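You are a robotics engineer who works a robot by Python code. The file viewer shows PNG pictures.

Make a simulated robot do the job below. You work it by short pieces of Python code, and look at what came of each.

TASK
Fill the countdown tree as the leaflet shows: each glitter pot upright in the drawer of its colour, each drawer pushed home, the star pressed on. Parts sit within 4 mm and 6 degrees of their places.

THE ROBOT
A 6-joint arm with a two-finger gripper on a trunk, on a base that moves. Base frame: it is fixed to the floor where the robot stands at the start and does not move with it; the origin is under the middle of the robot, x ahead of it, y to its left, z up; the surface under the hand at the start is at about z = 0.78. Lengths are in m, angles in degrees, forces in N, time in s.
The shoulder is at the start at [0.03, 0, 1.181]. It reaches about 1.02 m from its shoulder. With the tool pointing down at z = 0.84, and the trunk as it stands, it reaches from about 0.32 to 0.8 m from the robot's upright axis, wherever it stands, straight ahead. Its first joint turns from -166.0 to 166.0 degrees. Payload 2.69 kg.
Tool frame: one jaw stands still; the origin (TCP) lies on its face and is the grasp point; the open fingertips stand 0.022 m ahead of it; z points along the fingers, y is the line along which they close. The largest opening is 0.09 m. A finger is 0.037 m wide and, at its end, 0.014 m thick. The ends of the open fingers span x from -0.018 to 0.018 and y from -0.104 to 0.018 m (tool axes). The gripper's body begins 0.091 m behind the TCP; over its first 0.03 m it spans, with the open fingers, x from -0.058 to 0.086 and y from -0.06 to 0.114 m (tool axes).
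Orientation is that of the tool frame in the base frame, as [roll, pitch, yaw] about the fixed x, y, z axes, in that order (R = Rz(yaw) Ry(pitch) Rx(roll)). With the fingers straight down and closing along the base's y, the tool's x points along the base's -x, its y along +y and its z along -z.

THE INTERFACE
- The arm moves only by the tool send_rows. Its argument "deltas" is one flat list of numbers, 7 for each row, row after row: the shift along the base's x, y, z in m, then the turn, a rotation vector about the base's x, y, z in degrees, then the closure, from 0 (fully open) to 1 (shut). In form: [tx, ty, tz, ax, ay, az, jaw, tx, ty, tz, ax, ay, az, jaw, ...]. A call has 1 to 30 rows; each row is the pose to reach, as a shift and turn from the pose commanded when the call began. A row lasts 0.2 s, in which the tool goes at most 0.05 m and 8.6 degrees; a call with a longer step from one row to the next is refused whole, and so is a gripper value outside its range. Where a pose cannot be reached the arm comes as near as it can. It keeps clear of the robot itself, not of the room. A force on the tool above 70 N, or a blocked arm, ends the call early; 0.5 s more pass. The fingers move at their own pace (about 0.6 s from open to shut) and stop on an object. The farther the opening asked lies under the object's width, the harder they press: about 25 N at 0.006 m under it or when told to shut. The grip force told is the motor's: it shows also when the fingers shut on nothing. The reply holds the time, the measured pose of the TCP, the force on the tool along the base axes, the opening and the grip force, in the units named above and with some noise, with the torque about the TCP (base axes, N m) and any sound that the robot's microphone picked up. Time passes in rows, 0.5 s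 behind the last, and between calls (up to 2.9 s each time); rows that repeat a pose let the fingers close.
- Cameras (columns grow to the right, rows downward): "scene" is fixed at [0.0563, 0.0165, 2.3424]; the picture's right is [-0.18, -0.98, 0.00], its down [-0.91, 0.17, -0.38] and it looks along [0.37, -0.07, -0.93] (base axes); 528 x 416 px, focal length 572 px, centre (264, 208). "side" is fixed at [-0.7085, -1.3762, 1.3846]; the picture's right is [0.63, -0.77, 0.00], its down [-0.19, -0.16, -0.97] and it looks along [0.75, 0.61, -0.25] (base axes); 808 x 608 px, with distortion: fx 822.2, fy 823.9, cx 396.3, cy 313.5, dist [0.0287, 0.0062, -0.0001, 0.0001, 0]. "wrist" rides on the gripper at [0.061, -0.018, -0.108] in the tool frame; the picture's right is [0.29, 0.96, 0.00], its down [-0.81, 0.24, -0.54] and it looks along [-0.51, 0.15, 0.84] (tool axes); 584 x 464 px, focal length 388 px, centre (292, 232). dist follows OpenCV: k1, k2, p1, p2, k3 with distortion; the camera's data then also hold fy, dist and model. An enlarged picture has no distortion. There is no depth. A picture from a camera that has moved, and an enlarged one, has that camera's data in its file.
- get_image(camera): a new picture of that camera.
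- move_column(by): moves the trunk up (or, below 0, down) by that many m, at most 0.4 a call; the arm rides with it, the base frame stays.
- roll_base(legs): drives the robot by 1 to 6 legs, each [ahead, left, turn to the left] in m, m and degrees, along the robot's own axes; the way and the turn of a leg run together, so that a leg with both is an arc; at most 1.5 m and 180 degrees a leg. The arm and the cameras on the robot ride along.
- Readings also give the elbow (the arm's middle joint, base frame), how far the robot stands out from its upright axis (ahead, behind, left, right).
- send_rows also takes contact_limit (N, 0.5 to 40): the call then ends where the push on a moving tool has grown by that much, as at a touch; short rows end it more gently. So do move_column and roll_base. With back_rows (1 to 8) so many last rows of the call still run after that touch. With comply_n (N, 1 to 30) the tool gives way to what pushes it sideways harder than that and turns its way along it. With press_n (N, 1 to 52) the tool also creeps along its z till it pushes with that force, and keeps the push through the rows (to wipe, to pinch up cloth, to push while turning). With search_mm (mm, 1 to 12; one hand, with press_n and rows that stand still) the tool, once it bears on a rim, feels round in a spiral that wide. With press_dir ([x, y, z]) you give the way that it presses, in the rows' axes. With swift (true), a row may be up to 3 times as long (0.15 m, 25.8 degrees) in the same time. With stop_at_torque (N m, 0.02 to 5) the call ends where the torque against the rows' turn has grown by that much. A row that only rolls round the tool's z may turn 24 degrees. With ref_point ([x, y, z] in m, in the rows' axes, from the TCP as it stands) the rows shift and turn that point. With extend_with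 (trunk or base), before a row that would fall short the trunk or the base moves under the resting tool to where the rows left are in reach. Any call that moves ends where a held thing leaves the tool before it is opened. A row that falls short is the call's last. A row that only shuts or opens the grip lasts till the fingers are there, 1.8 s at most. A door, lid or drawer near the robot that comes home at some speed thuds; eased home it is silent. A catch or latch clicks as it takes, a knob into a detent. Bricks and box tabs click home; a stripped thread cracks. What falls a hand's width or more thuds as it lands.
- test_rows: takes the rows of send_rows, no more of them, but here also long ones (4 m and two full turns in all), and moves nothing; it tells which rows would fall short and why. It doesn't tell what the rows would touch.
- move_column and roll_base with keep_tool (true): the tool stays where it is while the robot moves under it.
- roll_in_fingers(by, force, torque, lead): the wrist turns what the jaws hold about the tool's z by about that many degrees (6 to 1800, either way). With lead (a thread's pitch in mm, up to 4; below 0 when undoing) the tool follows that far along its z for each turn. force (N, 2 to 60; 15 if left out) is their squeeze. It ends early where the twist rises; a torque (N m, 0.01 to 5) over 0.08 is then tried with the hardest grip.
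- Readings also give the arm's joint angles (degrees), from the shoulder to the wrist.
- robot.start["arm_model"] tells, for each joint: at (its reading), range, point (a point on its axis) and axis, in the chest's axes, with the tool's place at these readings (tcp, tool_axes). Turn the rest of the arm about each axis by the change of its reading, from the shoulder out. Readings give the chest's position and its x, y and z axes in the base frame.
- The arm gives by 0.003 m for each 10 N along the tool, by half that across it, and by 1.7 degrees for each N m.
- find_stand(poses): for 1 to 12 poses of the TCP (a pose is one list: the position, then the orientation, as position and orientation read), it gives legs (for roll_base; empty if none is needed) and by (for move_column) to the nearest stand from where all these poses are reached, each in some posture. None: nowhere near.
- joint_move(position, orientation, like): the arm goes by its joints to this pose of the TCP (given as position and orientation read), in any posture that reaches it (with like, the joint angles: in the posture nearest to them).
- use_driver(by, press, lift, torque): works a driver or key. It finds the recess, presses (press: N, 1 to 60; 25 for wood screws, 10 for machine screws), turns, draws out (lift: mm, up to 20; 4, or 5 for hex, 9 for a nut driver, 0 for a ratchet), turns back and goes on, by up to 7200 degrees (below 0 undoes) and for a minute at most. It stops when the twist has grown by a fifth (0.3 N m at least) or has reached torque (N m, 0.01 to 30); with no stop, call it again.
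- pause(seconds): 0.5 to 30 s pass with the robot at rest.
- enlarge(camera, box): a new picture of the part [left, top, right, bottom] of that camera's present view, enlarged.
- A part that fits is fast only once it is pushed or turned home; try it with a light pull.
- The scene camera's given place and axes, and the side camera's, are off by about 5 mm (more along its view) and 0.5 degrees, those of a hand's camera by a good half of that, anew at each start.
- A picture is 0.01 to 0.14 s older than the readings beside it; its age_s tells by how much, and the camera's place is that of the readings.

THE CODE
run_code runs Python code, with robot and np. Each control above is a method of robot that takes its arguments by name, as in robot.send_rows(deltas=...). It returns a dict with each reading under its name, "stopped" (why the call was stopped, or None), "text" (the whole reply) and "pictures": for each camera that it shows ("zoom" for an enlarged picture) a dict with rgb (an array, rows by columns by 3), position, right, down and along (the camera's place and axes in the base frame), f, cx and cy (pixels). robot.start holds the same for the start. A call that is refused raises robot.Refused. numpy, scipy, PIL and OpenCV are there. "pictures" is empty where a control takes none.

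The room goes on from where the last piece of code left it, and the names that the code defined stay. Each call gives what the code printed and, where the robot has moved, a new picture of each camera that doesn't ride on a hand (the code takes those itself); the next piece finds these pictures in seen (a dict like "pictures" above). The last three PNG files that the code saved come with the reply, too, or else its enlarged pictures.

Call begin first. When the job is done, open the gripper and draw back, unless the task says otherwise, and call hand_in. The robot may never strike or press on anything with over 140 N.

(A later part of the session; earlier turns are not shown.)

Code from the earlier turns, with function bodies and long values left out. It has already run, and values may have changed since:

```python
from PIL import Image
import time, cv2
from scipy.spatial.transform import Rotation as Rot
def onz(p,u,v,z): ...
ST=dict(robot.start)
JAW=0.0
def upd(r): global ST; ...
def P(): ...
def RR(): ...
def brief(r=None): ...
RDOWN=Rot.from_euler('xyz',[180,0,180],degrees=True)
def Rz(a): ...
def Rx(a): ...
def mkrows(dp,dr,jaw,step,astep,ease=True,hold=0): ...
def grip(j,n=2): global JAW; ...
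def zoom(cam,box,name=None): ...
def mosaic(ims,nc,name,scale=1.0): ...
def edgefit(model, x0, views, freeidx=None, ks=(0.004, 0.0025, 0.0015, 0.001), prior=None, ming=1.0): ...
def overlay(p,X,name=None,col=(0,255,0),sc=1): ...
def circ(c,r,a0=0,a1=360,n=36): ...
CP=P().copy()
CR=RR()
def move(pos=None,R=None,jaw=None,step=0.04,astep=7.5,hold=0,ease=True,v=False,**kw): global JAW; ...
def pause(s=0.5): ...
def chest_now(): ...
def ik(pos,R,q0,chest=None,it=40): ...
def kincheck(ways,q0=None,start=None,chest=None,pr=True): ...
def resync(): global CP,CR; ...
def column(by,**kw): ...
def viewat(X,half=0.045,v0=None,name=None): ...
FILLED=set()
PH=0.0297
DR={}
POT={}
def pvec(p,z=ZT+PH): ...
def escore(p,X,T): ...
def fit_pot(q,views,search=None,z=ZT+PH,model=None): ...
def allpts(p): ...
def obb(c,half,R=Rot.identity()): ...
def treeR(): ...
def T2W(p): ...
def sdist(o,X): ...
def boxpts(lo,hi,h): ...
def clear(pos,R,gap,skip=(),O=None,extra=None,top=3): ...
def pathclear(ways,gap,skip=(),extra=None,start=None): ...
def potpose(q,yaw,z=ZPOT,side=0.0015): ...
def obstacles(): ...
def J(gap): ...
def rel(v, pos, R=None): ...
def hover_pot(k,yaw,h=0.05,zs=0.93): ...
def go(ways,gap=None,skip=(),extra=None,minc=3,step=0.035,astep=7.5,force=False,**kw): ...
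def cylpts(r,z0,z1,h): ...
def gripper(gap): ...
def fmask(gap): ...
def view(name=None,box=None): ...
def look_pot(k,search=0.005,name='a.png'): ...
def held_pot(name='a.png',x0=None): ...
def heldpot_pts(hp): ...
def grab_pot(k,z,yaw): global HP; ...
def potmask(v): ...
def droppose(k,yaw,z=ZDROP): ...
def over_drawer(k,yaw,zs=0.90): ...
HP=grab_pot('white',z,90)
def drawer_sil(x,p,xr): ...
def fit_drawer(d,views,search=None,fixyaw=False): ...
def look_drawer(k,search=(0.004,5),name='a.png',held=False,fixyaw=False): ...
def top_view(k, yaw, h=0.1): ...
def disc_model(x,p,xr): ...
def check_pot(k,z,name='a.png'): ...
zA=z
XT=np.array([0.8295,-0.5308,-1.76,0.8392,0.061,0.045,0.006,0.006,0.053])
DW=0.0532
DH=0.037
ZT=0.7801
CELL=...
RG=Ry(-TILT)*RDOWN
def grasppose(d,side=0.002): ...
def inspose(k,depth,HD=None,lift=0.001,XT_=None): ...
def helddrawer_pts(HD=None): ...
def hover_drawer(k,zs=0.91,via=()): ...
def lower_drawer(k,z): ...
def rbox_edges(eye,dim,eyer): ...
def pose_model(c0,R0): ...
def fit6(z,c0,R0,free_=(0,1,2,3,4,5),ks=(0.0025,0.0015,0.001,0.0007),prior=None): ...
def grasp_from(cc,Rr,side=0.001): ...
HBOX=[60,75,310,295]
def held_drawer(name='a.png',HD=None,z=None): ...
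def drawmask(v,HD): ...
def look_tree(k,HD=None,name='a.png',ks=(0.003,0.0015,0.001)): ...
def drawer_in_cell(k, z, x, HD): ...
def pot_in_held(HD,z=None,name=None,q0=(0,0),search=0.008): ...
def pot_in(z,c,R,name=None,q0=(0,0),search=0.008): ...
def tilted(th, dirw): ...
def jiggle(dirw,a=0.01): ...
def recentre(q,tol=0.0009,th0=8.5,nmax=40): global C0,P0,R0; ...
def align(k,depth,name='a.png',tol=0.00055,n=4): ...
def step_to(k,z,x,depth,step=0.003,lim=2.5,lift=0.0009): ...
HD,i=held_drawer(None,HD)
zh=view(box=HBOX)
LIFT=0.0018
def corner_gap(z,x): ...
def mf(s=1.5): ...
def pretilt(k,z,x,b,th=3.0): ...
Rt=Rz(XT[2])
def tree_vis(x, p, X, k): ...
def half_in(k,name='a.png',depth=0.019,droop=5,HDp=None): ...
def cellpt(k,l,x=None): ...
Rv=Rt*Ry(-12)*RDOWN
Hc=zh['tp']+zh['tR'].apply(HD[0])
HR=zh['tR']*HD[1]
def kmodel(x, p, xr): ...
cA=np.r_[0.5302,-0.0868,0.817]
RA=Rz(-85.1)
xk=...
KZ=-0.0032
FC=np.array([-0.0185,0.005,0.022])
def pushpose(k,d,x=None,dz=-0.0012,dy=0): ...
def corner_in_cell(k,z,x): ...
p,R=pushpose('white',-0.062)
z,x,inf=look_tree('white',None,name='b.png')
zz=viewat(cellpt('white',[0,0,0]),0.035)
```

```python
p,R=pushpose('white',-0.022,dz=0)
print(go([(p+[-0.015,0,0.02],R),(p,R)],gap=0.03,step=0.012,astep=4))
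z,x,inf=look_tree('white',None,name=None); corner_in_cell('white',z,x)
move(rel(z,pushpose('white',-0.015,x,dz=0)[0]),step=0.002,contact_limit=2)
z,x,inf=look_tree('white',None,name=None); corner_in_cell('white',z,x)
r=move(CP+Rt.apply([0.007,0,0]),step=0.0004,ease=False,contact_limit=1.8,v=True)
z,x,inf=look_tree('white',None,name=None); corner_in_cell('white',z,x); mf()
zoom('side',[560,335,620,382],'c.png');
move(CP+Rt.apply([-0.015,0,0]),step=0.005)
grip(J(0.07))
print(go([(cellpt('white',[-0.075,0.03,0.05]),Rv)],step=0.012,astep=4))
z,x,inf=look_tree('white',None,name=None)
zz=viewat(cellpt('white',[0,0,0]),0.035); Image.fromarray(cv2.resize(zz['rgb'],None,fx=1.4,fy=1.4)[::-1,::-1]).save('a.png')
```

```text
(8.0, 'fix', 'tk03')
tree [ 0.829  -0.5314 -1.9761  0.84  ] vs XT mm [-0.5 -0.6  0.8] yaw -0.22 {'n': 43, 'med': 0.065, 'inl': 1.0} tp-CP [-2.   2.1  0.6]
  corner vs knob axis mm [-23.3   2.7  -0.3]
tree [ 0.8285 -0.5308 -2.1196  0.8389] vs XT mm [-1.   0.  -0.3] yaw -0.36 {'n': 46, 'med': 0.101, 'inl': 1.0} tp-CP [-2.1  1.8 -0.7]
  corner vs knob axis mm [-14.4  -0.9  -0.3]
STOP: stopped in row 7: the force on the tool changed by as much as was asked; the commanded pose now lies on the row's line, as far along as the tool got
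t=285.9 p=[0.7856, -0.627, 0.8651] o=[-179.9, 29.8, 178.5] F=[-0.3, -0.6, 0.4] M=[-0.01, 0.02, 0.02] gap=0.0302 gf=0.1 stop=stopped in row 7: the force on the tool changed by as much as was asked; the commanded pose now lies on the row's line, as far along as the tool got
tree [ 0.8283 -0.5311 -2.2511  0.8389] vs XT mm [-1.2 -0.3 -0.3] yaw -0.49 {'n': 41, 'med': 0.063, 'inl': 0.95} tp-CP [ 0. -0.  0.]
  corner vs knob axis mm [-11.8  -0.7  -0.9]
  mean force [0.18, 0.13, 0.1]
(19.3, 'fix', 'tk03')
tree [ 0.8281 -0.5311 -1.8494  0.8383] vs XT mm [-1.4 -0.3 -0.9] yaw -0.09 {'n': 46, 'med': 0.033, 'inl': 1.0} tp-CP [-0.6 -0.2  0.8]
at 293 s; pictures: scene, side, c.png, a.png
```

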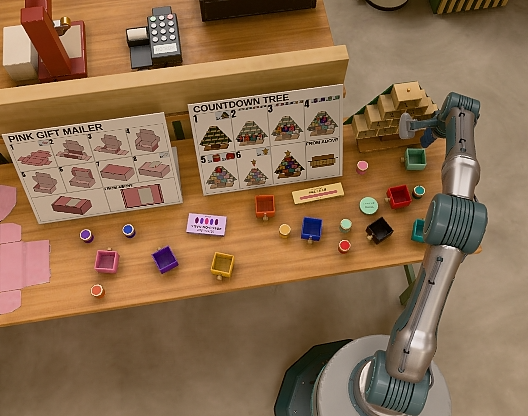

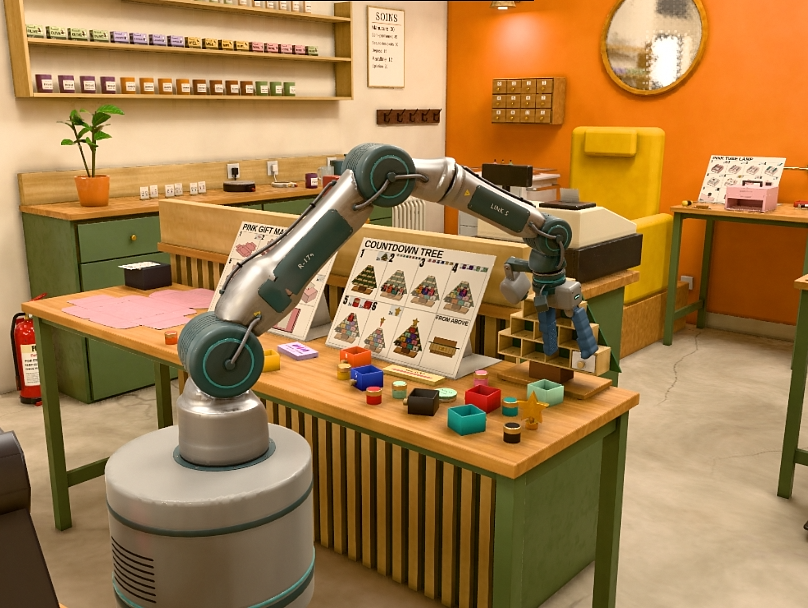

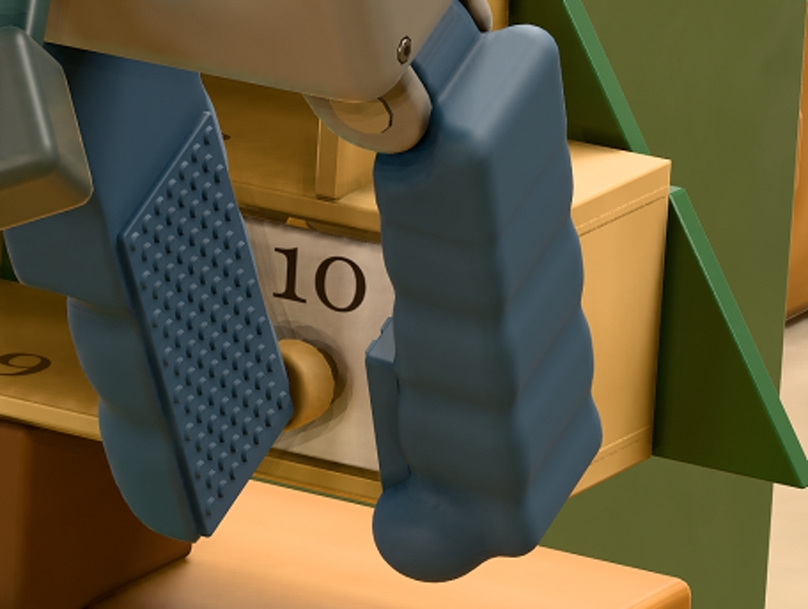

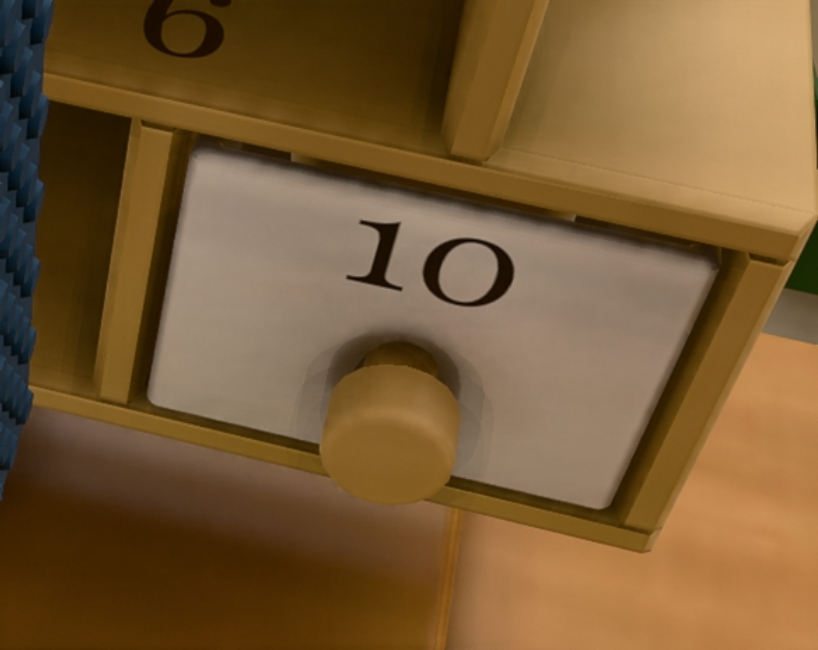

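```python
TREF=zoom('side',[480,260,640,400])
go([([0.62,-0.55,0.95],Rz(-20)*RDOWN)],step=0.025)
column(-0.045,keep_tool=True)
def vgrasp(d,flip,side=0.002):
    R=Rz(d[2]+(180 if flip else 0))*RDOWN
    return np.array([d[0],d[1],ZT+0.031])+R.apply([0,DW/2+side,0]),R
p,R=vgrasp(DR['teal'],True); print(clear(p,R,0.064,skip=('d_teal','table')))
tgt=np.array([0.535,-0.52,0.0]); p2,R2=vgrasp(tgt,True,0); print(clear(p2,R2,0.064,skip=('d_teal','k_teal','table')))
pg,Rg=grasppose(tgt); print(clear(pg,Rg,0.064,skip=('d_teal','k_teal','table')))
kincheck([(p+[0,0,0.05],R),(p+[0,0,0.09],R),(p2+[0,0,0.09],R2),(p2,R2),(p2+[0,0,0.1],R2),(p2+[0,0,0.1],Rz(-90)*RDOWN),(pg+[0,0,0.1],Rg),(pg,Rg),(pg+[0,0,0.11],Rg),(inspose('teal',-0.04)[0]+[0,0,0.05],Rg)])
print(go([(np.r_[p[:2],0.93],R),(p+[0,0,0.045],R)],gap=0.064))
z=look_drawer('teal')
```

```text
[-0.005, 0.535] t=296.0 p=[0.6199, -0.55, 0.9507] o=[-179.9, 0.1, 159.8] F=[-0.1, 0.3, 1.1] M=[0.03, 0.01, -0.02] gap=0.0699 gf=0.1 stop=None [26.3, 22.4, 0.0, 89.8, 0.0, 67.6, -6.0]
[(18.9, 'mov', 'p_black'), (22.9, 'fix', 'k_teal'), (28.5, 'mov', 'k_teal')]
[(6.3, 'mov', 'd_black'), (31.0, 'hous', 'star'), (41.2, 'fix', 'star')]
[(26.4, 'fix', 'd_black'), (33.3, 'mov', 'p_black'), (52.4, 'mov', 'star')]
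   kin [ 0.535 -0.509  0.861] [ 26.  16.   0. 114.  -0.  49.  -2.] min j6 49 margin 33 err 0.0000 
   kin [ 0.535 -0.509  0.901] [ 26.  13.   0. 112.  -0.  55.  -2.] min j6 51 margin 34 err 0.0000 
   kin [ 0.535 -0.547  0.901] [ 30.  15.   0. 108.  -0.  56. 150.] min j6 55 margin 22 err 0.0000 
   kin [ 0.535 -0.547  0.811] [ 30.  23.   0. 114.  -0.  43. 150.] min j6 43 margin 22 err 0.0000 
   kin [ 0.535 -0.547  0.911] [ 30.  15.   0. 108.  -0.  57. 150.] min j6 45 margin 22 err 0.0000 
   kin [ 0.535 -0.547  0.911] [ 30.  15.   0. 108.  -0.  57.  60.] min j6 57 margin 27 err 0.0000 
   kin [ 0.511 -0.491  0.911] [ 34.  -2.   0. 135.  38.  27. -66.] min j6 27 margin 12 err 0.0000 
   kin [ 0.511 -0.491  0.811] [  34.   11.    0.  141.   79.   17. -109.] min j6 17 margin 6 err 0.0000 
   kin [ 0.511 -0.491  0.921] [ 34.  -3.   0. 134.  36.  28. -63.] min j6 17 margin 7 err 0.0000 
   kin [ 0.739 -0.532  0.921] [ 24.  25.   0.  96.  22.  33. -40.] min j6 28 margin 15 err 0.0000 
(17.1, 'fix', 'd_teal')
drawer teal [  0.5236  -0.5347 155.8493] {'n': 92, 'med': 0.128, 'inl': 1.0} moved [0.0003 0.0007 0.3193] tp-CP [-0.0011  0.0001  0.001 ] in tool [-0.0011 -0.0275  0.04  ]
at 300 s; pictures: scene, side, a.png
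```

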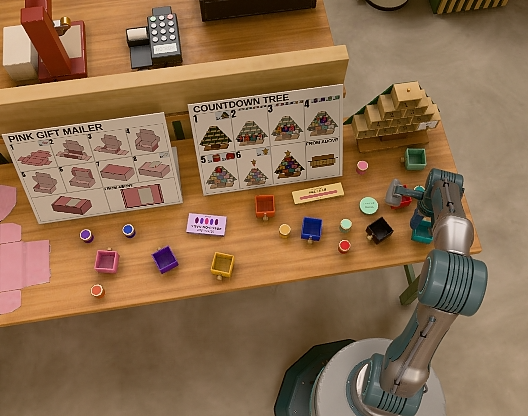

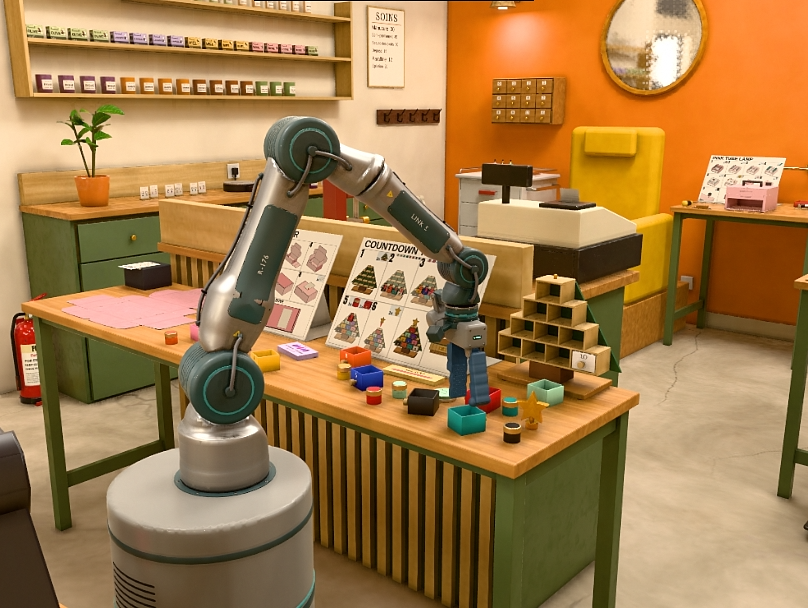

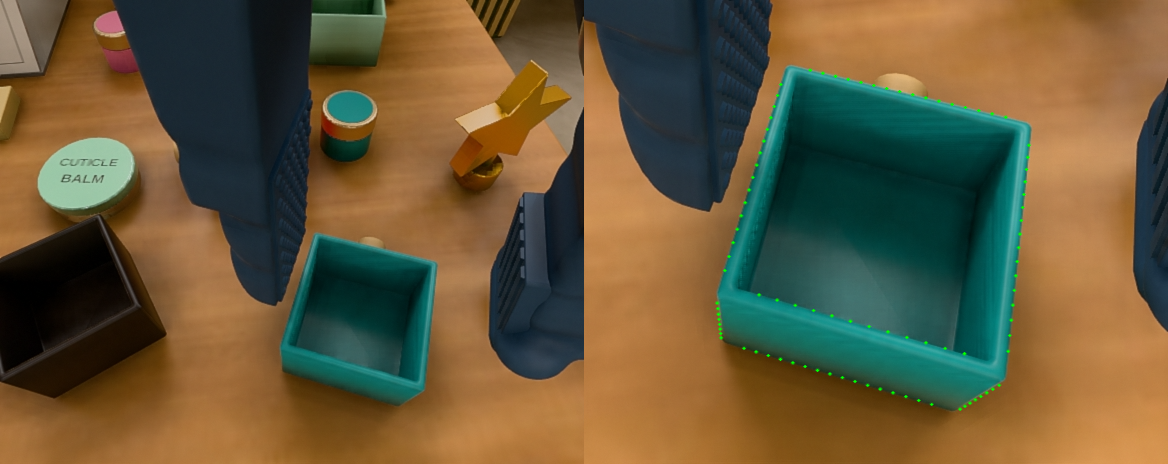

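```python
def stage_eval(k,d,flip=None,q0=None):
    O=obstacles(); O={a:b for a,b in O.items() if a not in('d_'+k,'k_'+k,'table')}
    pg,Rg=grasppose(d); c1=min(clear(pg,Rg,0.064,O=O,extra=helddrawer_pts(),top=1)[0],clear(pg+[0,0,0.04],Rg,0.064,O=O,top=1)[0])
    c2=clear(*vgrasp(d,flip,0),0.064,O=O,top=1)[0] if flip is not None else (99,)
    ch=chest_now(); az=np.degrees(np.arctan2(pg[1]-ch[0][1],pg[0]-ch[0][0]))
    q,e=ik(pg,Rg,[-az,25,0,110,0,45,-(d[2]-az)]); 
    return c1,c2,q.round(0),e
for d in ([0.535,-0.53,30],[0.535,-0.53,50],[0.53,-0.53,70],[0.55,-0.53,45],[0.52,-0.52,60],[0.54,-0.08,-40],[0.55,-0.06,-20],[0.72,-0.47,20],[0.72,-0.47,-20]):
    print(d,*stage_eval('teal',np.array(d),True))
for k in ('orange','black','blue','red','mint'): print(k,DR[k],*stage_eval(k,DR[k]))
```

```text
[0.535, -0.53, 30] (9.6, 'mov', 'p_black') (23.7, 'mov', 'd_black') [  45.   17.    0.  131.   54.   36. -120.] 7.773312169977312e-07
[0.535, -0.53, 50] (14.5, 'mov', 'star') (31.0, 'hous', 'star') [  46.   21.    0.  123.   42.   48. -128.] 7.459366599270094e-06
[0.53, -0.53, 70] (9.6, 'mov', 'star') (31.0, 'hous', 'star') [  46.   26.    0.  114.   32.   58. -138.] 4.634190500327153e-09
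[0.55, -0.53, 45] (6.1, 'mov', 'star') (23.4, 'fix', 'star') [  45.   21.    0.  123.   45.   45. -125.] 1.1230049143837697e-09
[0.52, -0.52, 60] (26.4, 'mov', 'star') (31.0, 'hous', 'star') [  47.   22.    0.  121.   37.   52. -134.] 1.0334194223491e-07
[0.54, -0.08, -40] (23.5, 'fix', 'd_yellow') (39.8, 'mov', 'd_yellow') [-46.  25.   0. 116. -44.  46. 120.] 6.252350308019837e-06
[0.55, -0.06, -20] (18.1, 'fix', 'd_yellow') (13.9, 'mov', 'd_yellow') [-46.  22.   0. 122. -53.  35. 110.] 3.79086638627643e-08
[0.72, -0.47, 20] (7.2, 'fix', 'd_red') (3.8, 'hous', 'tree1') [ 22.  27.   0. 113.  51.  26. -86.] 1.4016912986194984e-09
[0.72, -0.47, -20] (-7.6, 'mov', 'd_red') (-5.6, 'mov', 'p_pink') [ 11.  26.   0. 114. -26.  11.  34.] 8.728762272237035e-07
orange [ 0.681  -0.1029 -8.3514] (14.5, 'mov', 'p_yellow') (99,) [-31.  27.   0. 113. -50.  24.  83.] 2.181000743130313e-09
black [  0.5487  -0.4119 -66.0597] (12.8, 'fix', 'balm') (99,) [ -5.  18.   0. 129. -55.  36. 118.] 1.2378824275150035e-08
blue [  0.5891  -0.2228 -19.3198] (13.8, 'fix', 'p_yellow') (99,) [-25.  16.   0. 133. -67.  22. 105.] 1.321965577544725e-07
red [  0.6399  -0.4948 -87.4992] (9.4, 'hous', 'leaflet') (99,) [  5.  33.   0. 103. -41.  49. 112.] 4.54888900489121e-08
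mint [  0.7496  -0.5772 -99.9475] (-25.3, 'hous', 'tree0') (99,) [ 11.  52.   0.  65. -33.  66. 103.] 9.650541159549888e-08
at 300 s; pictures: none, as the robot has not moved
```

```python
def vpick(k,z,flip):
    global VH
    p,R=vgrasp(DR[k],flip); print(clear(p,R,0.064,skip=('d_'+k,'k_'+k,'table'),top=2))
    move(rel(z,p),R,step=0.006,contact_limit=2.5)
    if ST['stopped']: raise RuntimeError('touched')
    z=look_drawer(k,(0.002,2.5),name='b.png'); p,R=vgrasp(DR[k],flip,0.001)
    if np.linalg.norm(p-z['tp'])>0.0015: move(rel(z,p),R,step=0.002,contact_limit=2.5)
    for g in (0.060,0.056,0.052,0.048): grip(J(g),1)
    grip(J(0.048),2); print(brief())
    if not(0.050<ST['finger_gap']<0.060 and ST['grasp_force']>10): raise RuntimeError('grip odd')
    zc=CP[2]; DR.pop(k); move(CP+[0,0,0.015],step=0.005)
    Rl=Rz(180 if flip else 0)*RDOWN
    VH=(np.array([0,-DW/2,0.031-DH]),Rl.inv())
    return zc
def vplace(k,d,flip,zs=0.90,via=()):
    p,R=vgrasp(d,flip,0)
    print(go([(np.r_[CP[:2],max(zs,CP[2])],CR),*via,(np.r_[p[:2],zs],R),(p+[0,0,0.008],R)],extra=helddrawer_pts(VH),step=0.025,astep=7))
    move(CP+[0,0,-0.012],step=0.0015,ease=False,contact_limit=2.0,v=True)
    if not ST['stopped']: print('no touch felt')
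    grip(J(0.059),2); grip(J(0.064),1)
    move(CP+R.apply([0,0.0025,0]),step=0.002); DR[k]=np.array(d,float)
    move(CP+[0,0,0.05],step=0.008)
    return look_drawer(k,(0.004,5))
zc=vpick('teal',z,True)
z=vplace('teal',np.array([0.52,-0.525,55.0]),True)
```

```text
[(19.1, 'mov', 'p_black'), (38.7, 'fix', 'd_black')]
drawer teal [  0.5244  -0.5347 155.7413] {'n': 77, 'med': 0.127, 'inl': 0.97} moved [ 0.0007  0.     -0.108 ] tp-CP [ 0.0013 -0.0009 -0.0004] in tool [ 0.002  -0.0283 -0.0074]
t=306.4 p=[0.5341, -0.5102, 0.8117] o=[179.9, -0.1, 155.8] F=[0.7, -0.2, 1.2] M=[-0.02, -0.03, 0.02] gap=0.0537 gf=23.8 stop=None
(8.0, 'held', 'table')
STOP: stopped in row 7: the force on the tool changed by as much as was asked; the commanded pose now lies on the row's line, as far along as the tool got
t=317.6 p=[0.5412, -0.5426, 0.812] o=[179.7, 0.1, 55.0] F=[1.3, -0.9, 2.4] M=[0.0, -0.02, -0.01] gap=0.0537 gf=23.4 stop=stopped in row 7: the force on the tool changed by as much as was asked; the commanded pose now lies on the row's line, as far along as the tool got
drawer teal [ 0.5192 -0.5252 54.962 ] {'n': 92, 'med': 0.082, 'inl': 1.0} moved [-0.0008 -0.0002 -0.038 ] tp-CP [-0.0015  0.0007  0.0016] in tool [ 0.0003 -0.0287  0.0449]
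at 323 s; pictures: scene, side, b.png, a.png
```

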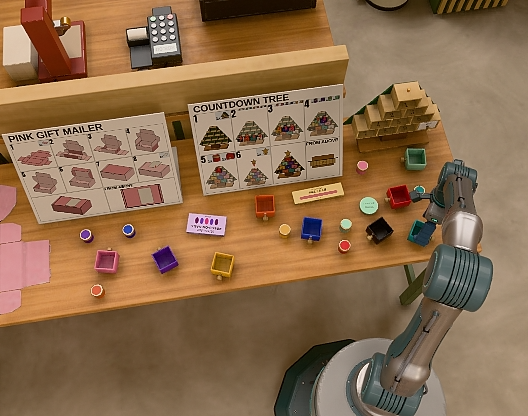

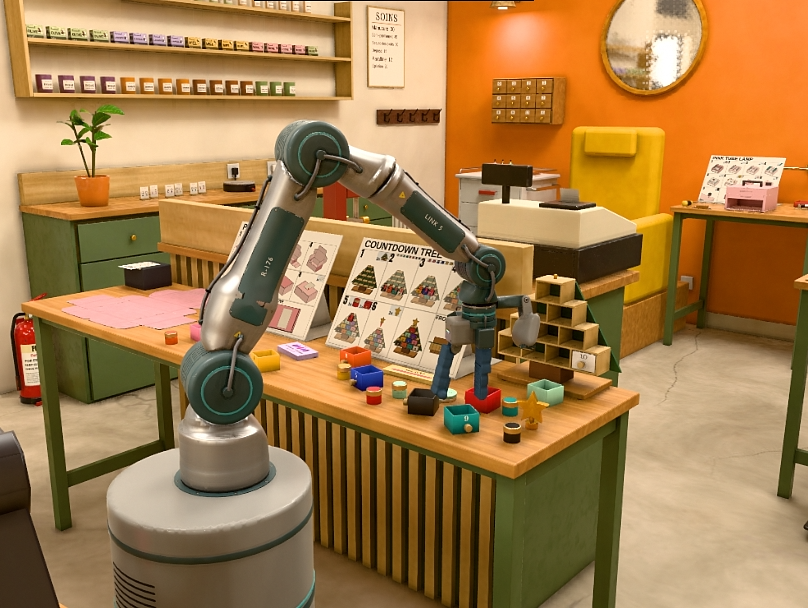

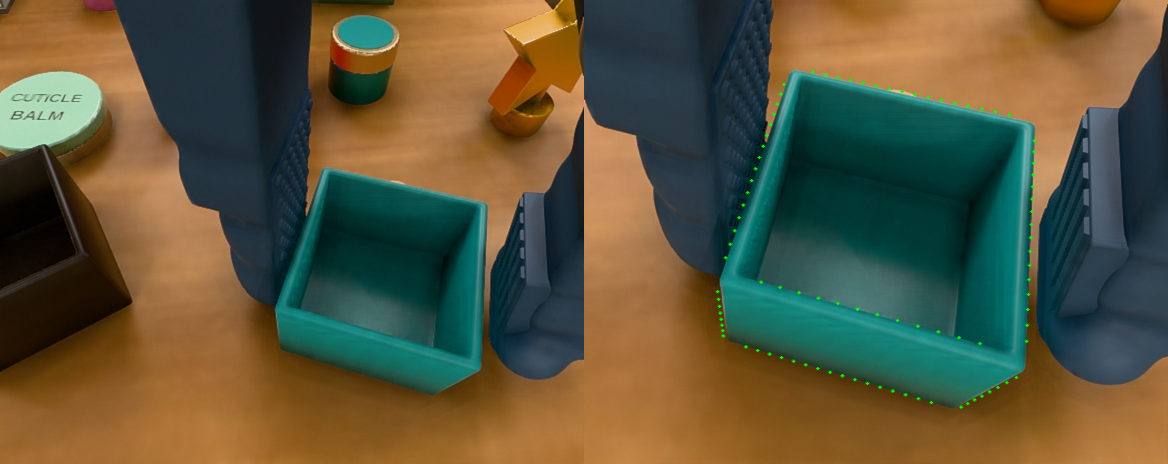

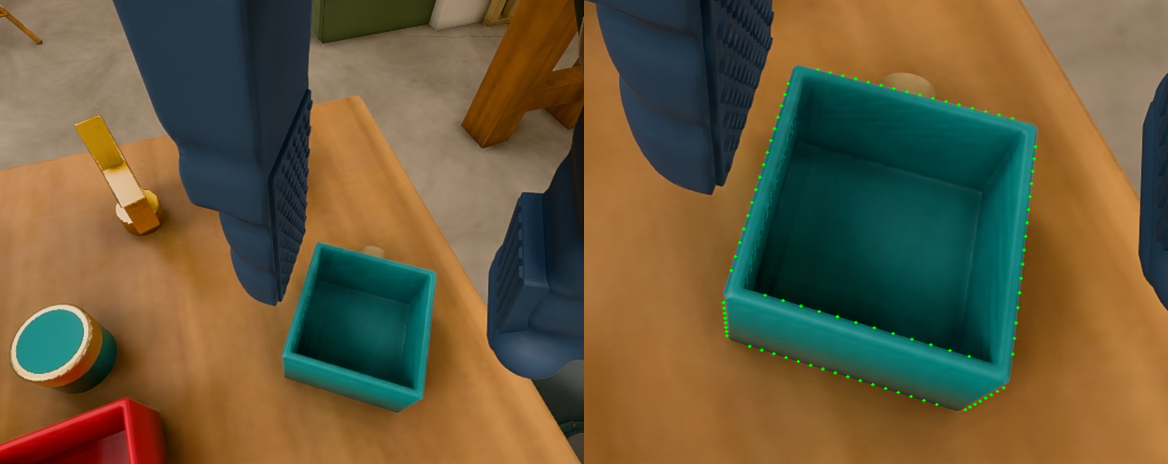

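```python
def best_yaw(k,gap=0.040,rng=range(-120,121,10),pr=4):
    O={a:b for a,b in obstacles().items() if a not in('p_'+k,'table')}; out=[]
    for yaw in rng:
        p,R=potpose(POT[k],yaw); c=min(clear(p+[0,0,h],R,gap,O=O,top=1)[0] for h in (0,0.035,0.08)); out.append((min(c[0],20)-abs(yaw)*0.03,yaw,c))
    out.sort(reverse=True)
    for o in out[:pr]: print('  ',o[1],o[2])
    return out[0][1]
def hover_pot(k,yaw,zs=0.92,via=()):
    p,R=potpose(POT[k],yaw)
    print(go([(np.r_[CP[:2],max(CP[2],zs)],CR),*via,(np.r_[p[:2],zs],R),(p+[0,0,0.034],R)],gap=0.040,step=0.03))
    return look_pot(k)
yaw=best_yaw('teal')
z=hover_pot('teal',yaw,via=[(np.array([0.55,-0.52,0.92]),Rz(-40)*RDOWN)])
```

```text
90 (15.8, 'fix', 'd_red')
   -90 (15.8, 'mov', 'd_red')
   80 (9.9, 'fix', 'd_red')
   -100 (9.9, 'mov', 'd_red')
(15.3, 'fix', 'p_teal')
pot teal [ 0.6441 -0.5579] {'n': 82, 'med': 0.13, 'inl': 0.96} moved [-0.0007 -0.0011] tp-CP [-0.0003  0.0008  0.0012] in tool [ 0.002  -0.0169  0.0383]
at 335 s; pictures: scene, side, a.png
```

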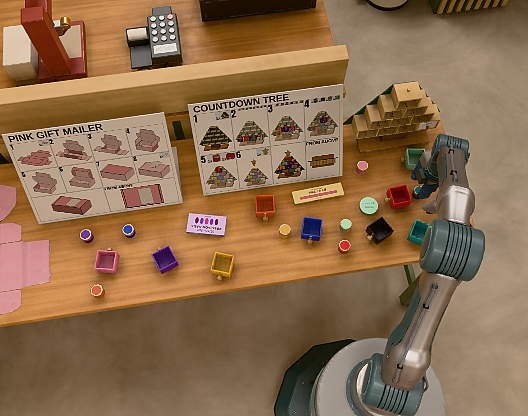

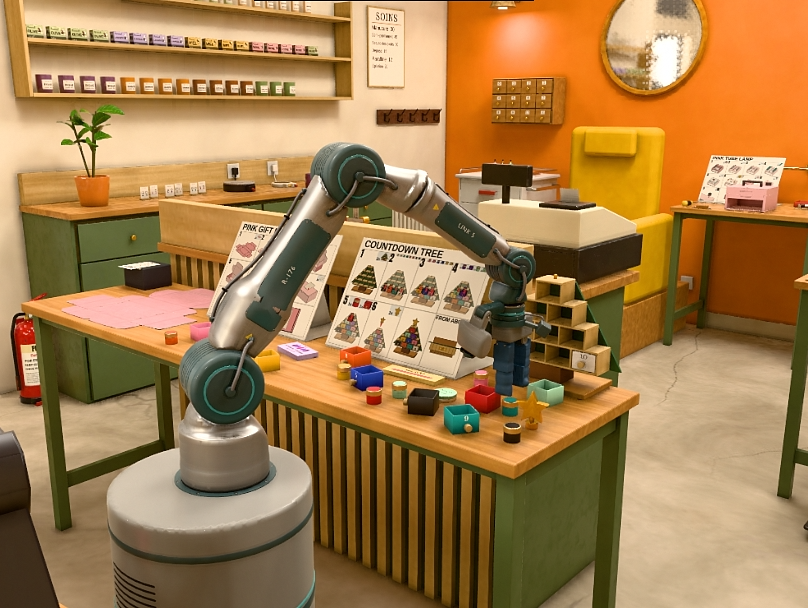

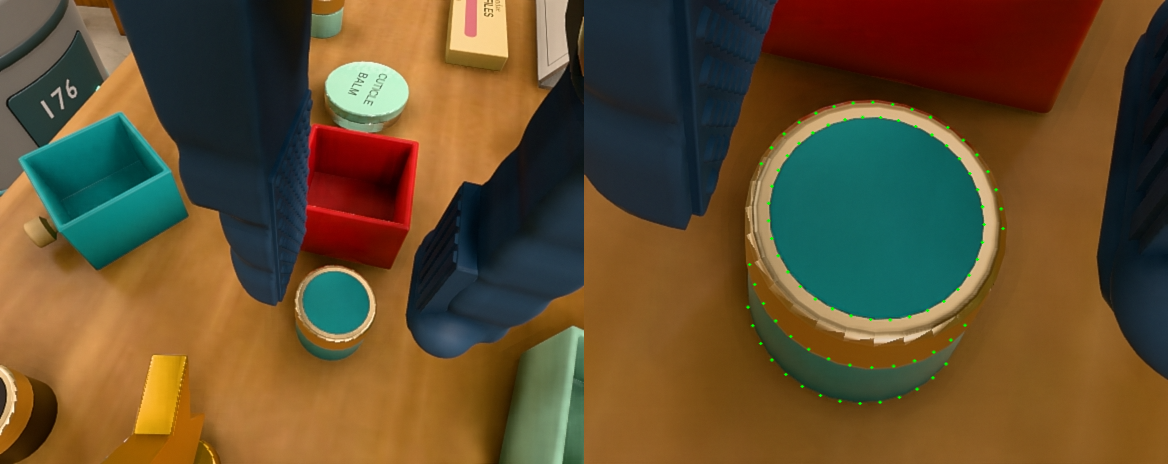

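```python
def over_drawer(k,yaw,zs=0.90,via=()):
    p,R=droppose(k,yaw)
    print(go([(np.r_[CP[:2],max(zs,CP[2])],CR),*via,(np.r_[p[:2],zs],R),(p+[0,0,0.022],R)],extra=heldpot_pts(HP),step=0.025))
    return look_drawer(k,held=True,fixyaw=True,name='b.png')
ZDROP=0.8405
def droppose(k,yaw,z=None):
    R=Rz(yaw)*RDOWN; return np.r_[DR[k][:2],ZDROP if z is None else z]-R.apply([HP[0],HP[1]-0.0008,0]),R
def drop_pot(k,z,yaw):
    global HP
    HP=held_pot(None,HP)
    if abs(HP[2]-0.003)>0.002 or np.abs(HP[3:]).max()>3: raise RuntimeError('pot slipped')
    for it in range(3):
        p,R=droppose(k,yaw)
        move(rel(z,p),R,step=0.005,contact_limit=2.0)
        z=look_drawer(k,(0.002,0),held=True,fixyaw=True,name='b.png'); p,R=droppose(k,yaw)
        if np.linalg.norm((p-z['tp'])[:2])<0.0012: break
    r=grip(J(0.0335),3); print(brief())
    move(CP+[0,0,0.02],step=0.008); grip(J(0.07))
    go([top_view(k,yaw)],step=0.02)
    z=look_drawer(k,name=None or 'b.png'); off=check_pot(k,z); return off
HP=grab_pot('teal',z,yaw)
YAW=DR['teal'][2]
z=over_drawer('teal',YAW)
off=drop_pot('teal',z,YAW)
```

```text
pot teal [ 0.6452 -0.5577] {'n': 80, 'med': 0.106, 'inl': 0.99} moved [0.001  0.0002] tp-CP [0.0007 0.0003 0.0004] in tool [-0.0008 -0.0173  0.0025]
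t=340.2 p=[0.6261, -0.5578, 0.812] o=[-179.8, -0.2, -90.4] F=[-0.4, 0.7, 0.5] M=[0.01, 0.02, 0.0] gap=0.0311 gf=11.4 stop=None
held pot [-0.0003 -0.0153  0.0022  0.495  -0.2224] {'n': 70, 'med': 0.072, 'inl': 1.0}
SHORT by [-0.0013  0.0041  0.0015] clock: 344.9
position: [0.5045, -0.5121, 0.9015]
orientation: [-179.9, -0.3, -125.3]
force: [-0.5, 0.3, -0.4]
moment: [0.02, -0.05, -0.01]
finger_gap: 0.0311
grasp_force: 11.6
joint angles: [28.6, 10.0, 0.0, 116.0, -0.4, 53.9, -83.0]
elbow: [0.2172, -0.3563, 1.3294]
joints allow a turn about the tool's z of: [250.0, -90.0]
trunk travel left (down, up): [-0.005, 0.535]
robot x, y, heading: [0.0886, -0.3059, 0.2]
stands out: [0.477, 0.27, 0.27, 0.293]
chest position: [0.0936, -0.3041, 0.9358]
chest axes: [[1.0, 0.0019, -0.002], [-0.0019, 1.0, 0.0009], [0.002, -0.0009, 1.0]]
SHORT by [-0.0023 -0.003   0.0026] clock: 345.6
position: [0.5035, -0.5192, 0.8651]
orientation: [-179.9, -0.3, -125.3]
force: [-0.1, -0.8, 0.6]
moment: [-0.01, 0.01, 0.01]
finger_gap: 0.0311
grasp_force: 12.0
joint angles: [29.4, 13.0, 0.0, 118.5, -0.4, 48.4, -83.7]
elbow: [0.2342, -0.3675, 1.3235]
joints allow a turn about the tool's z of: [250.0, -80.0]
trunk travel left (down, up): [-0.005, 0.535]
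robot x, y, heading: [0.0886, -0.3059, 0.2]
stands out: [0.475, 0.27, 0.27, 0.299]
chest position: [0.0937, -0.3042, 0.9358]
chest axes: [[1.0, 0.0019, -0.0022], [-0.0019, 1.0, 0.001], [0.0022, -0.001, 1.0]]
(13.5, 'held', 'd_teal')
drawer teal [ 0.5182 -0.5247 54.962 ] {'n': 49, 'med': 0.071, 'inl': 1.0} moved [-0.001   0.0005  0.    ] tp-CP [-0.0001  0.0002  0.0004] in tool [-0.0043 -0.016   0.0472]
held pot [-0.0007 -0.0154  0.003   0.4406  0.1608] {'n': 70, 'med': 0.072, 'inl': 1.0}
drawer teal [ 0.5191 -0.524  54.962 ] {'n': 39, 'med': 0.14, 'inl': 0.95} moved [0.0009 0.0006 0.    ] tp-CP [ 0.0015  0.0008 -0.0011] in tool [ 0.     -0.0155  0.0219]
t=349.2 p=[0.5047, -0.5152, 0.8402] o=[-180.0, 0.1, -124.9] F=[-0.3, -0.7, 0.5] M=[0.0, -0.01, 0.05] gap=0.0337 gf=0.0 stop=None
drawer teal [ 0.5188 -0.5242 54.8765] {'n': 64, 'med': 0.103, 'inl': 1.0} moved [-0.0003 -0.0001 -0.0855] tp-CP [ 0.0015  0.0008 -0.0011] in tool [ 0.0176 -0.0325  0.0645]
pot in drawer teal offset mm [1.  0.2] {'n': 72, 'med': 0.111, 'inl': 0.9}
at 353 s; pictures: scene, side, b.png, a.png
```

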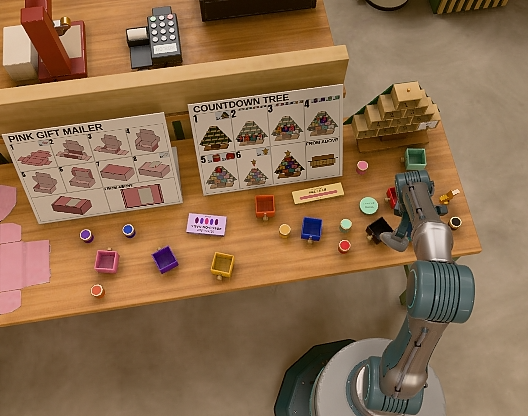

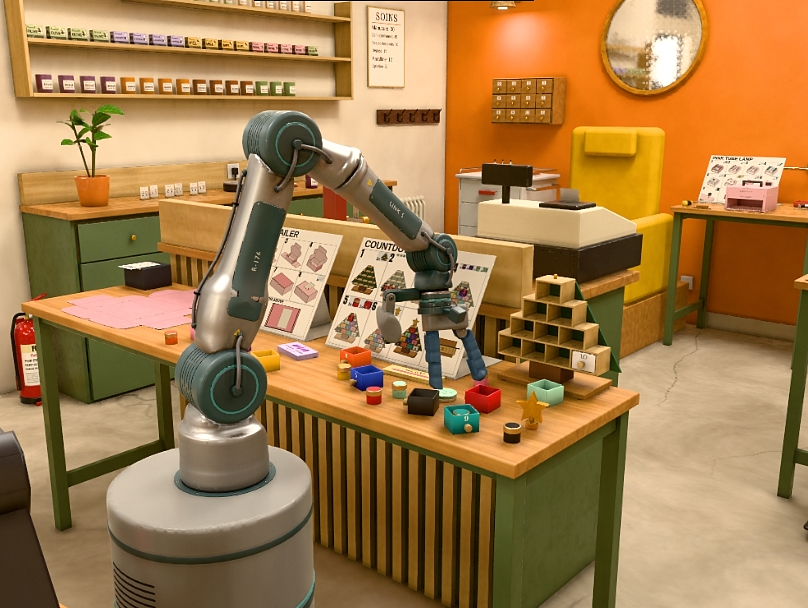

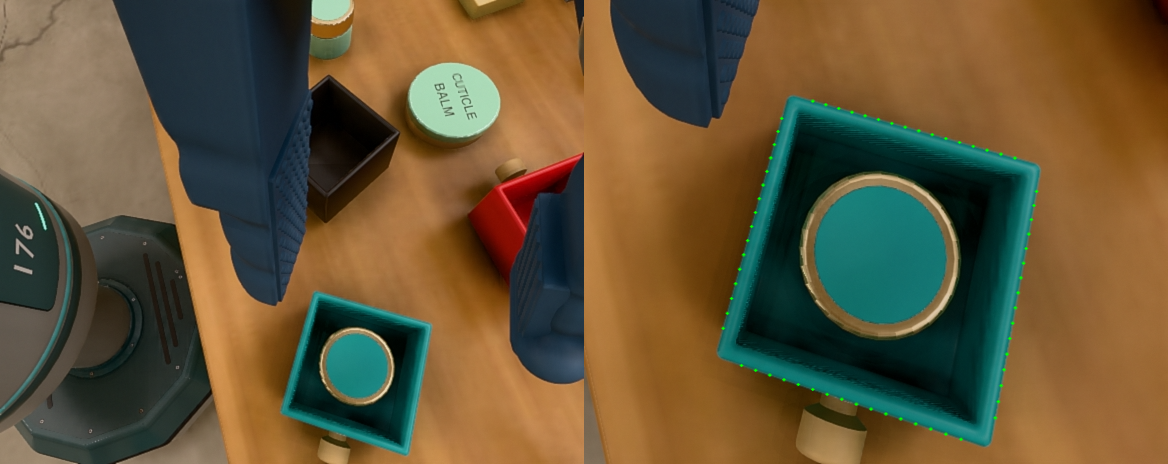

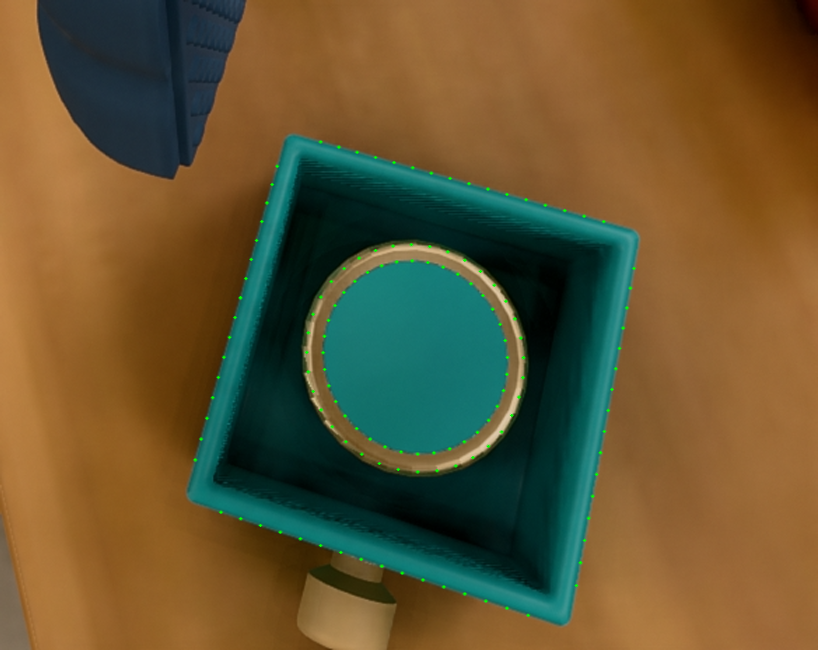

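```python
def send(rows,**kw):
    global CP,CR
    r=robot.send_rows(deltas=[float(x) for row in rows for x in row],**kw); upd(r)
    CP=CP+rows[-1][:3]; CR=Rot.from_rotvec(rows[-1][3:6],degrees=True)*CR
    for l in r['text'].split('\n'):
        if any(w in l.lower() for w in ('sound','heard','thud','click','out of reach','short by')): print('  !',l)
    if r['stopped']: resync()
    elif np.linalg.norm(CP-P())>0.005 or (CR*RR().inv()).magnitude()>0.03:
        upd(robot.pause(seconds=0.5))
        if np.linalg.norm(CP-P())>0.005 or (CR*RR().inv()).magnitude()>0.03: print('  resync',CP-P()); resync()
    return r
def move(pos=None,R=None,jaw=None,step=0.04,astep=7.5,hold=0,ease=True,v=False,**kw):
    global JAW
    if jaw is not None: JAW=jaw
    pos=CP.copy() if pos is None else np.array(pos,float); R=CR if R is None else R
    dp=pos-CP; dr=(R*CR.inv()).as_rotvec(degrees=True)
    n=max(np.linalg.norm(dp)/step,np.linalg.norm(dr)/astep); parts=max(1,int(np.ceil(n/(21 if ease else 29))))
    for j in range(parts):   # each part starts and ends gently
        r=send(mkrows(dp/parts,dr/parts,JAW,step,astep,ease,hold if j==parts-1 else 0)[:30],**kw)
        if r['stopped']: print('STOP:',r['stopped'][:60]); break
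    if np.linalg.norm(P()-pos)>0.006 and not r['stopped']: print('SHORT by',P()-pos)
    if v: print(brief())
    return r
def pose4(k,name='a.png'):
    pause(); v=view(); z=viewat([*DR[k][:2],ZT+DH-0.015],0.048,v)
    cc,Rr,x,i,X=fit6(z,np.r_[DR[k][:2],ZT+DH],Rz(DR[k][2]),(0,1,2,5),ks=(0.003,0.002,0.001,0.0007))
    p,R=grasp_from(cc,Rr,0); e=Rr.inv().apply(z['tp']-p)
    print('drawer',k,'shift',(x[:3]*1000).round(1),x[5].round(2),i,'tool vs grasp mm',(e*1000).round(1),(z['tR']*R.inv()).as_rotvec(degrees=True).round(2))
    mosaic([v['rgb'][::-1,::-1],overlay(z,X)[::-1,::-1]],2,name)
    if i['n']<50 or i['inl']<0.8 or np.abs(x[:3]).max()>0.005: raise RuntimeError('drawer fit poor')
    return z,cc,Rr,e
def take_drawer(k,zs=0.90,via=()):
    global HD,ZH
    p,R=grasppose(DR[k])
    print(go([(np.r_[CP[:2],max(zs,CP[2])],CR),*via,(np.r_[p[:2],zs],R),(p+[0,0,0.042],R)],gap=0.064,step=0.03))
    z,cc,Rr,e=pose4(k)
    p,R=grasp_from(cc,Rr,0.003); print(clear(p,R,0.064,skip=('d_'+k,'k_'+k,'table'),top=2))
    move(rel(z,p+[0,0,0.001]),R*z['tR'].inv()*CR,step=0.006,contact_limit=2.5)
    if ST['stopped']: raise RuntimeError('touched')
    for it in range(3):
        z,cc,Rr,e=pose4(k,'b.png')
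        if abs(e[0])<0.0012 and -0.0005<e[1]<0.0016 and abs(e[2])<0.0012: break
        p,R=grasp_from(cc,Rr,0.0006); move(rel(z,p),step=0.002,contact_limit=2.5)
    for g in (0.060,0.057,0.054,0.051,0.047): grip(J(g),1)
    grip(J(0.047),2); print(brief())
    if not(0.052<ST['finger_gap']<0.056 and ST['grasp_force']>15): raise RuntimeError('grip odd')
    DR.pop(k); move(CP+[0,0,0.015],step=0.003)
    ZH=view(box=HBOX); HD,i=held_drawer(z=ZH); return pot_in_held(HD,z=ZH,search=0.004)
q=take_drawer('teal')
```

```text
(8.3, 'fix', 'd_teal')
drawer teal shift [-0.3 -0.9 -0.5] -0.06 {'n': 109, 'med': 0.103, 'inl': 1.0} tool vs grasp mm [ 2.3  0.5 40.8] [-0.01 -0.16  0.39]
[(19.8, 'mov', 'p_black'), (28.4, 'mov', 'star')]
drawer teal shift [-0.2 -0.9  0.2] -0.14 {'n': 94, 'med': 0.104, 'inl': 1.0} tool vs grasp mm [-0.7  2.7  1.3] [ 0.15 -0.12 -0.01]
drawer teal shift [ 0.4 -0.7  0.3] -0.47 {'n': 85, 'med': 0.053, 'inl': 1.0} tool vs grasp mm [-0.2  1.2 -0.5] [ 0.12 -0.15  0.24]
t=365.6 p=[0.482, -0.5282, 0.8106] o=[179.9, 30.2, -125.5] F=[-0.1, -0.1, 0.4] M=[0.01, 0.0, 0.01] gap=0.0538 gf=24.2 stop=None
held drawer: off nominal mm [0.28 0.7  0.49] deg [-0.17  0.35 -0.92] {'n': 69, 'med': 0.061, 'inl': 0.97}
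  pot offset in drawer (back,left) mm [ 2.45 -0.52] {'n': 68, 'med': 0.151, 'inl': 1.0}
at 368 s; pictures: scene, side, b.png, a.png
```

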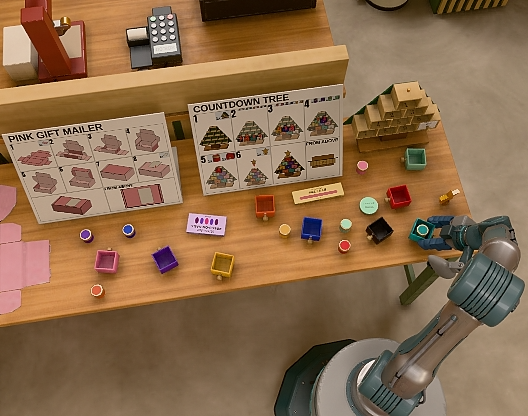

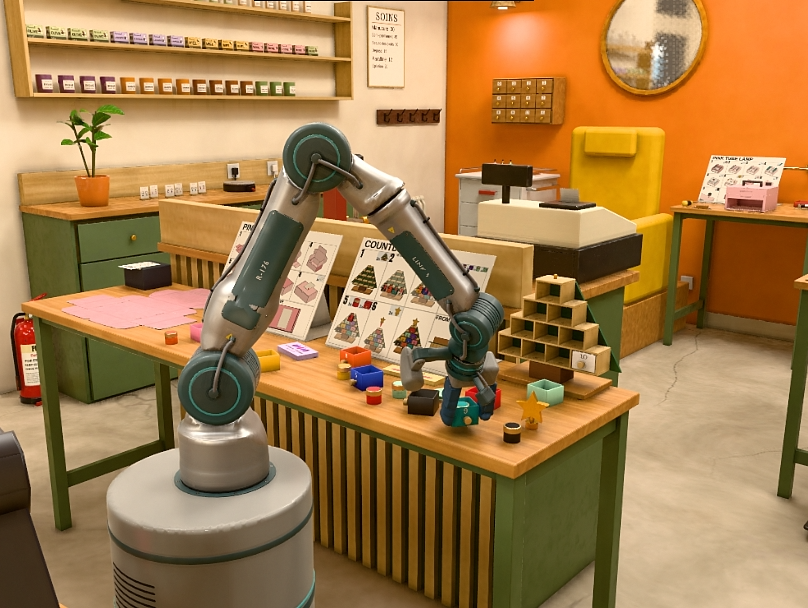

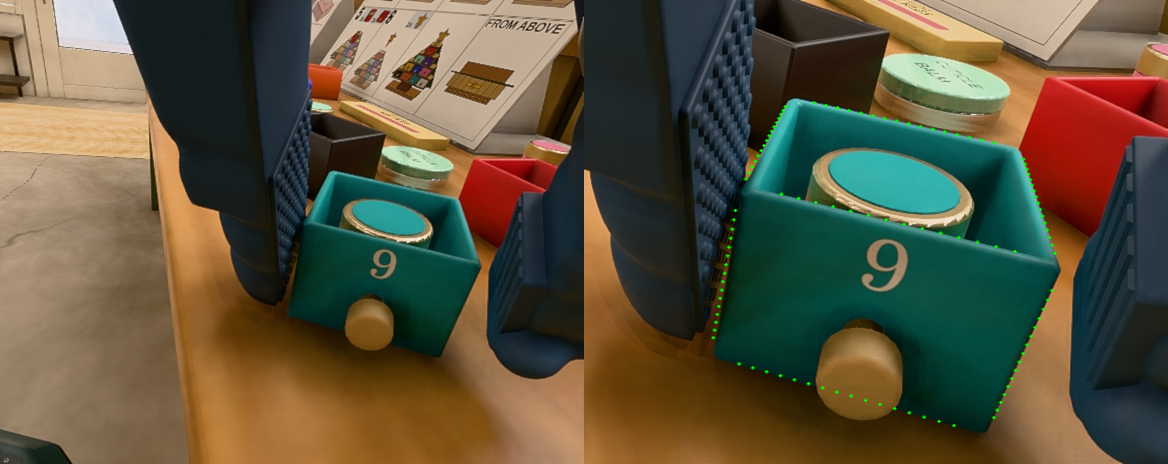

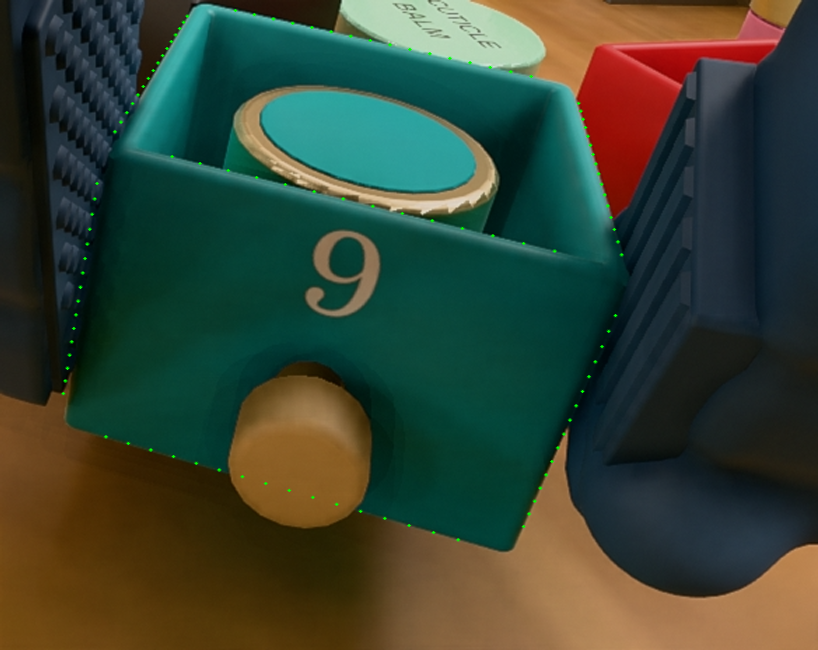

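```python
ZPT=-DH+0.003+PH+0.0006
def pot_in(z,c,R,name=None,q0=(0,0),search=0.008):
    zt=ZPT; eye=R.inv().apply(z['position']-c); az=np.degrees(np.arctan2(eye[1],eye[0]))
    X0,T0=circ([0,0,zt],0.0133,n=56); T0=R.apply(T0)
    def model(x,p,xr): return R.apply(X0+[x[0],x[1],0])+c,T0
    C=[]
    for dx in np.arange(-search,search+1e-6,0.0006):
        for dy in np.arange(-search,search+1e-6,0.0006):
            x=np.array([q0[0]+dx,q0[1]+dy]); C.append((escore(z,*model(x,z,x)),tuple(x)))
    x,i=edgefit(model,max(C)[1],[z],ks=(0.0006,0.0004))
    print('  pot offset in drawer (back,left) mm',(x*1000).round(2),i)
    if name: Image.fromarray(overlay(z,model(x,z,x)[0],sc=1.3)[::-1,::-1]).save(name)
    return x
q=pot_in_held(HD,z=ZH,search=0.004,name='b.png')
def carry(k,via=(),zs=0.93):
    global HD
    p,R=inspose(k,-0.05,HD,LIFT); zs=max(zs,p[2]+0.02)
    W=[(np.r_[CP[:2],zs],CR),*via,(np.r_[p[:2],zs],R)]
    kincheck(W); print(go(W,extra=helddrawer_pts(HD),step=0.012,astep=2.5))
    return pot_in_held(HD,search=0.008,name='a.png')
q=carry('teal')
```

```text
pot offset in drawer (back,left) mm [ 2.54 -0.31] {'n': 39, 'med': 0.165, 'inl': 1.0}
   kin [ 0.48  -0.529  0.93 ] [  48.   10.    0.  117.   33.   64. -119.] min j6 53 margin 25 err 0.0000 
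   kin [ 0.728 -0.533  0.93 ] [ 25.  23.   0.  97.  22.  33. -40.] min j6 33 margin 31 err 0.0000 
(30.7, 'held', 'table')
  pot offset in drawer (back,left) mm [ 2.19 -0.27] {'n': 44, 'med': 0.194, 'inl': 1.0}
at 377 s; pictures: scene, side, b.png, a.png
```

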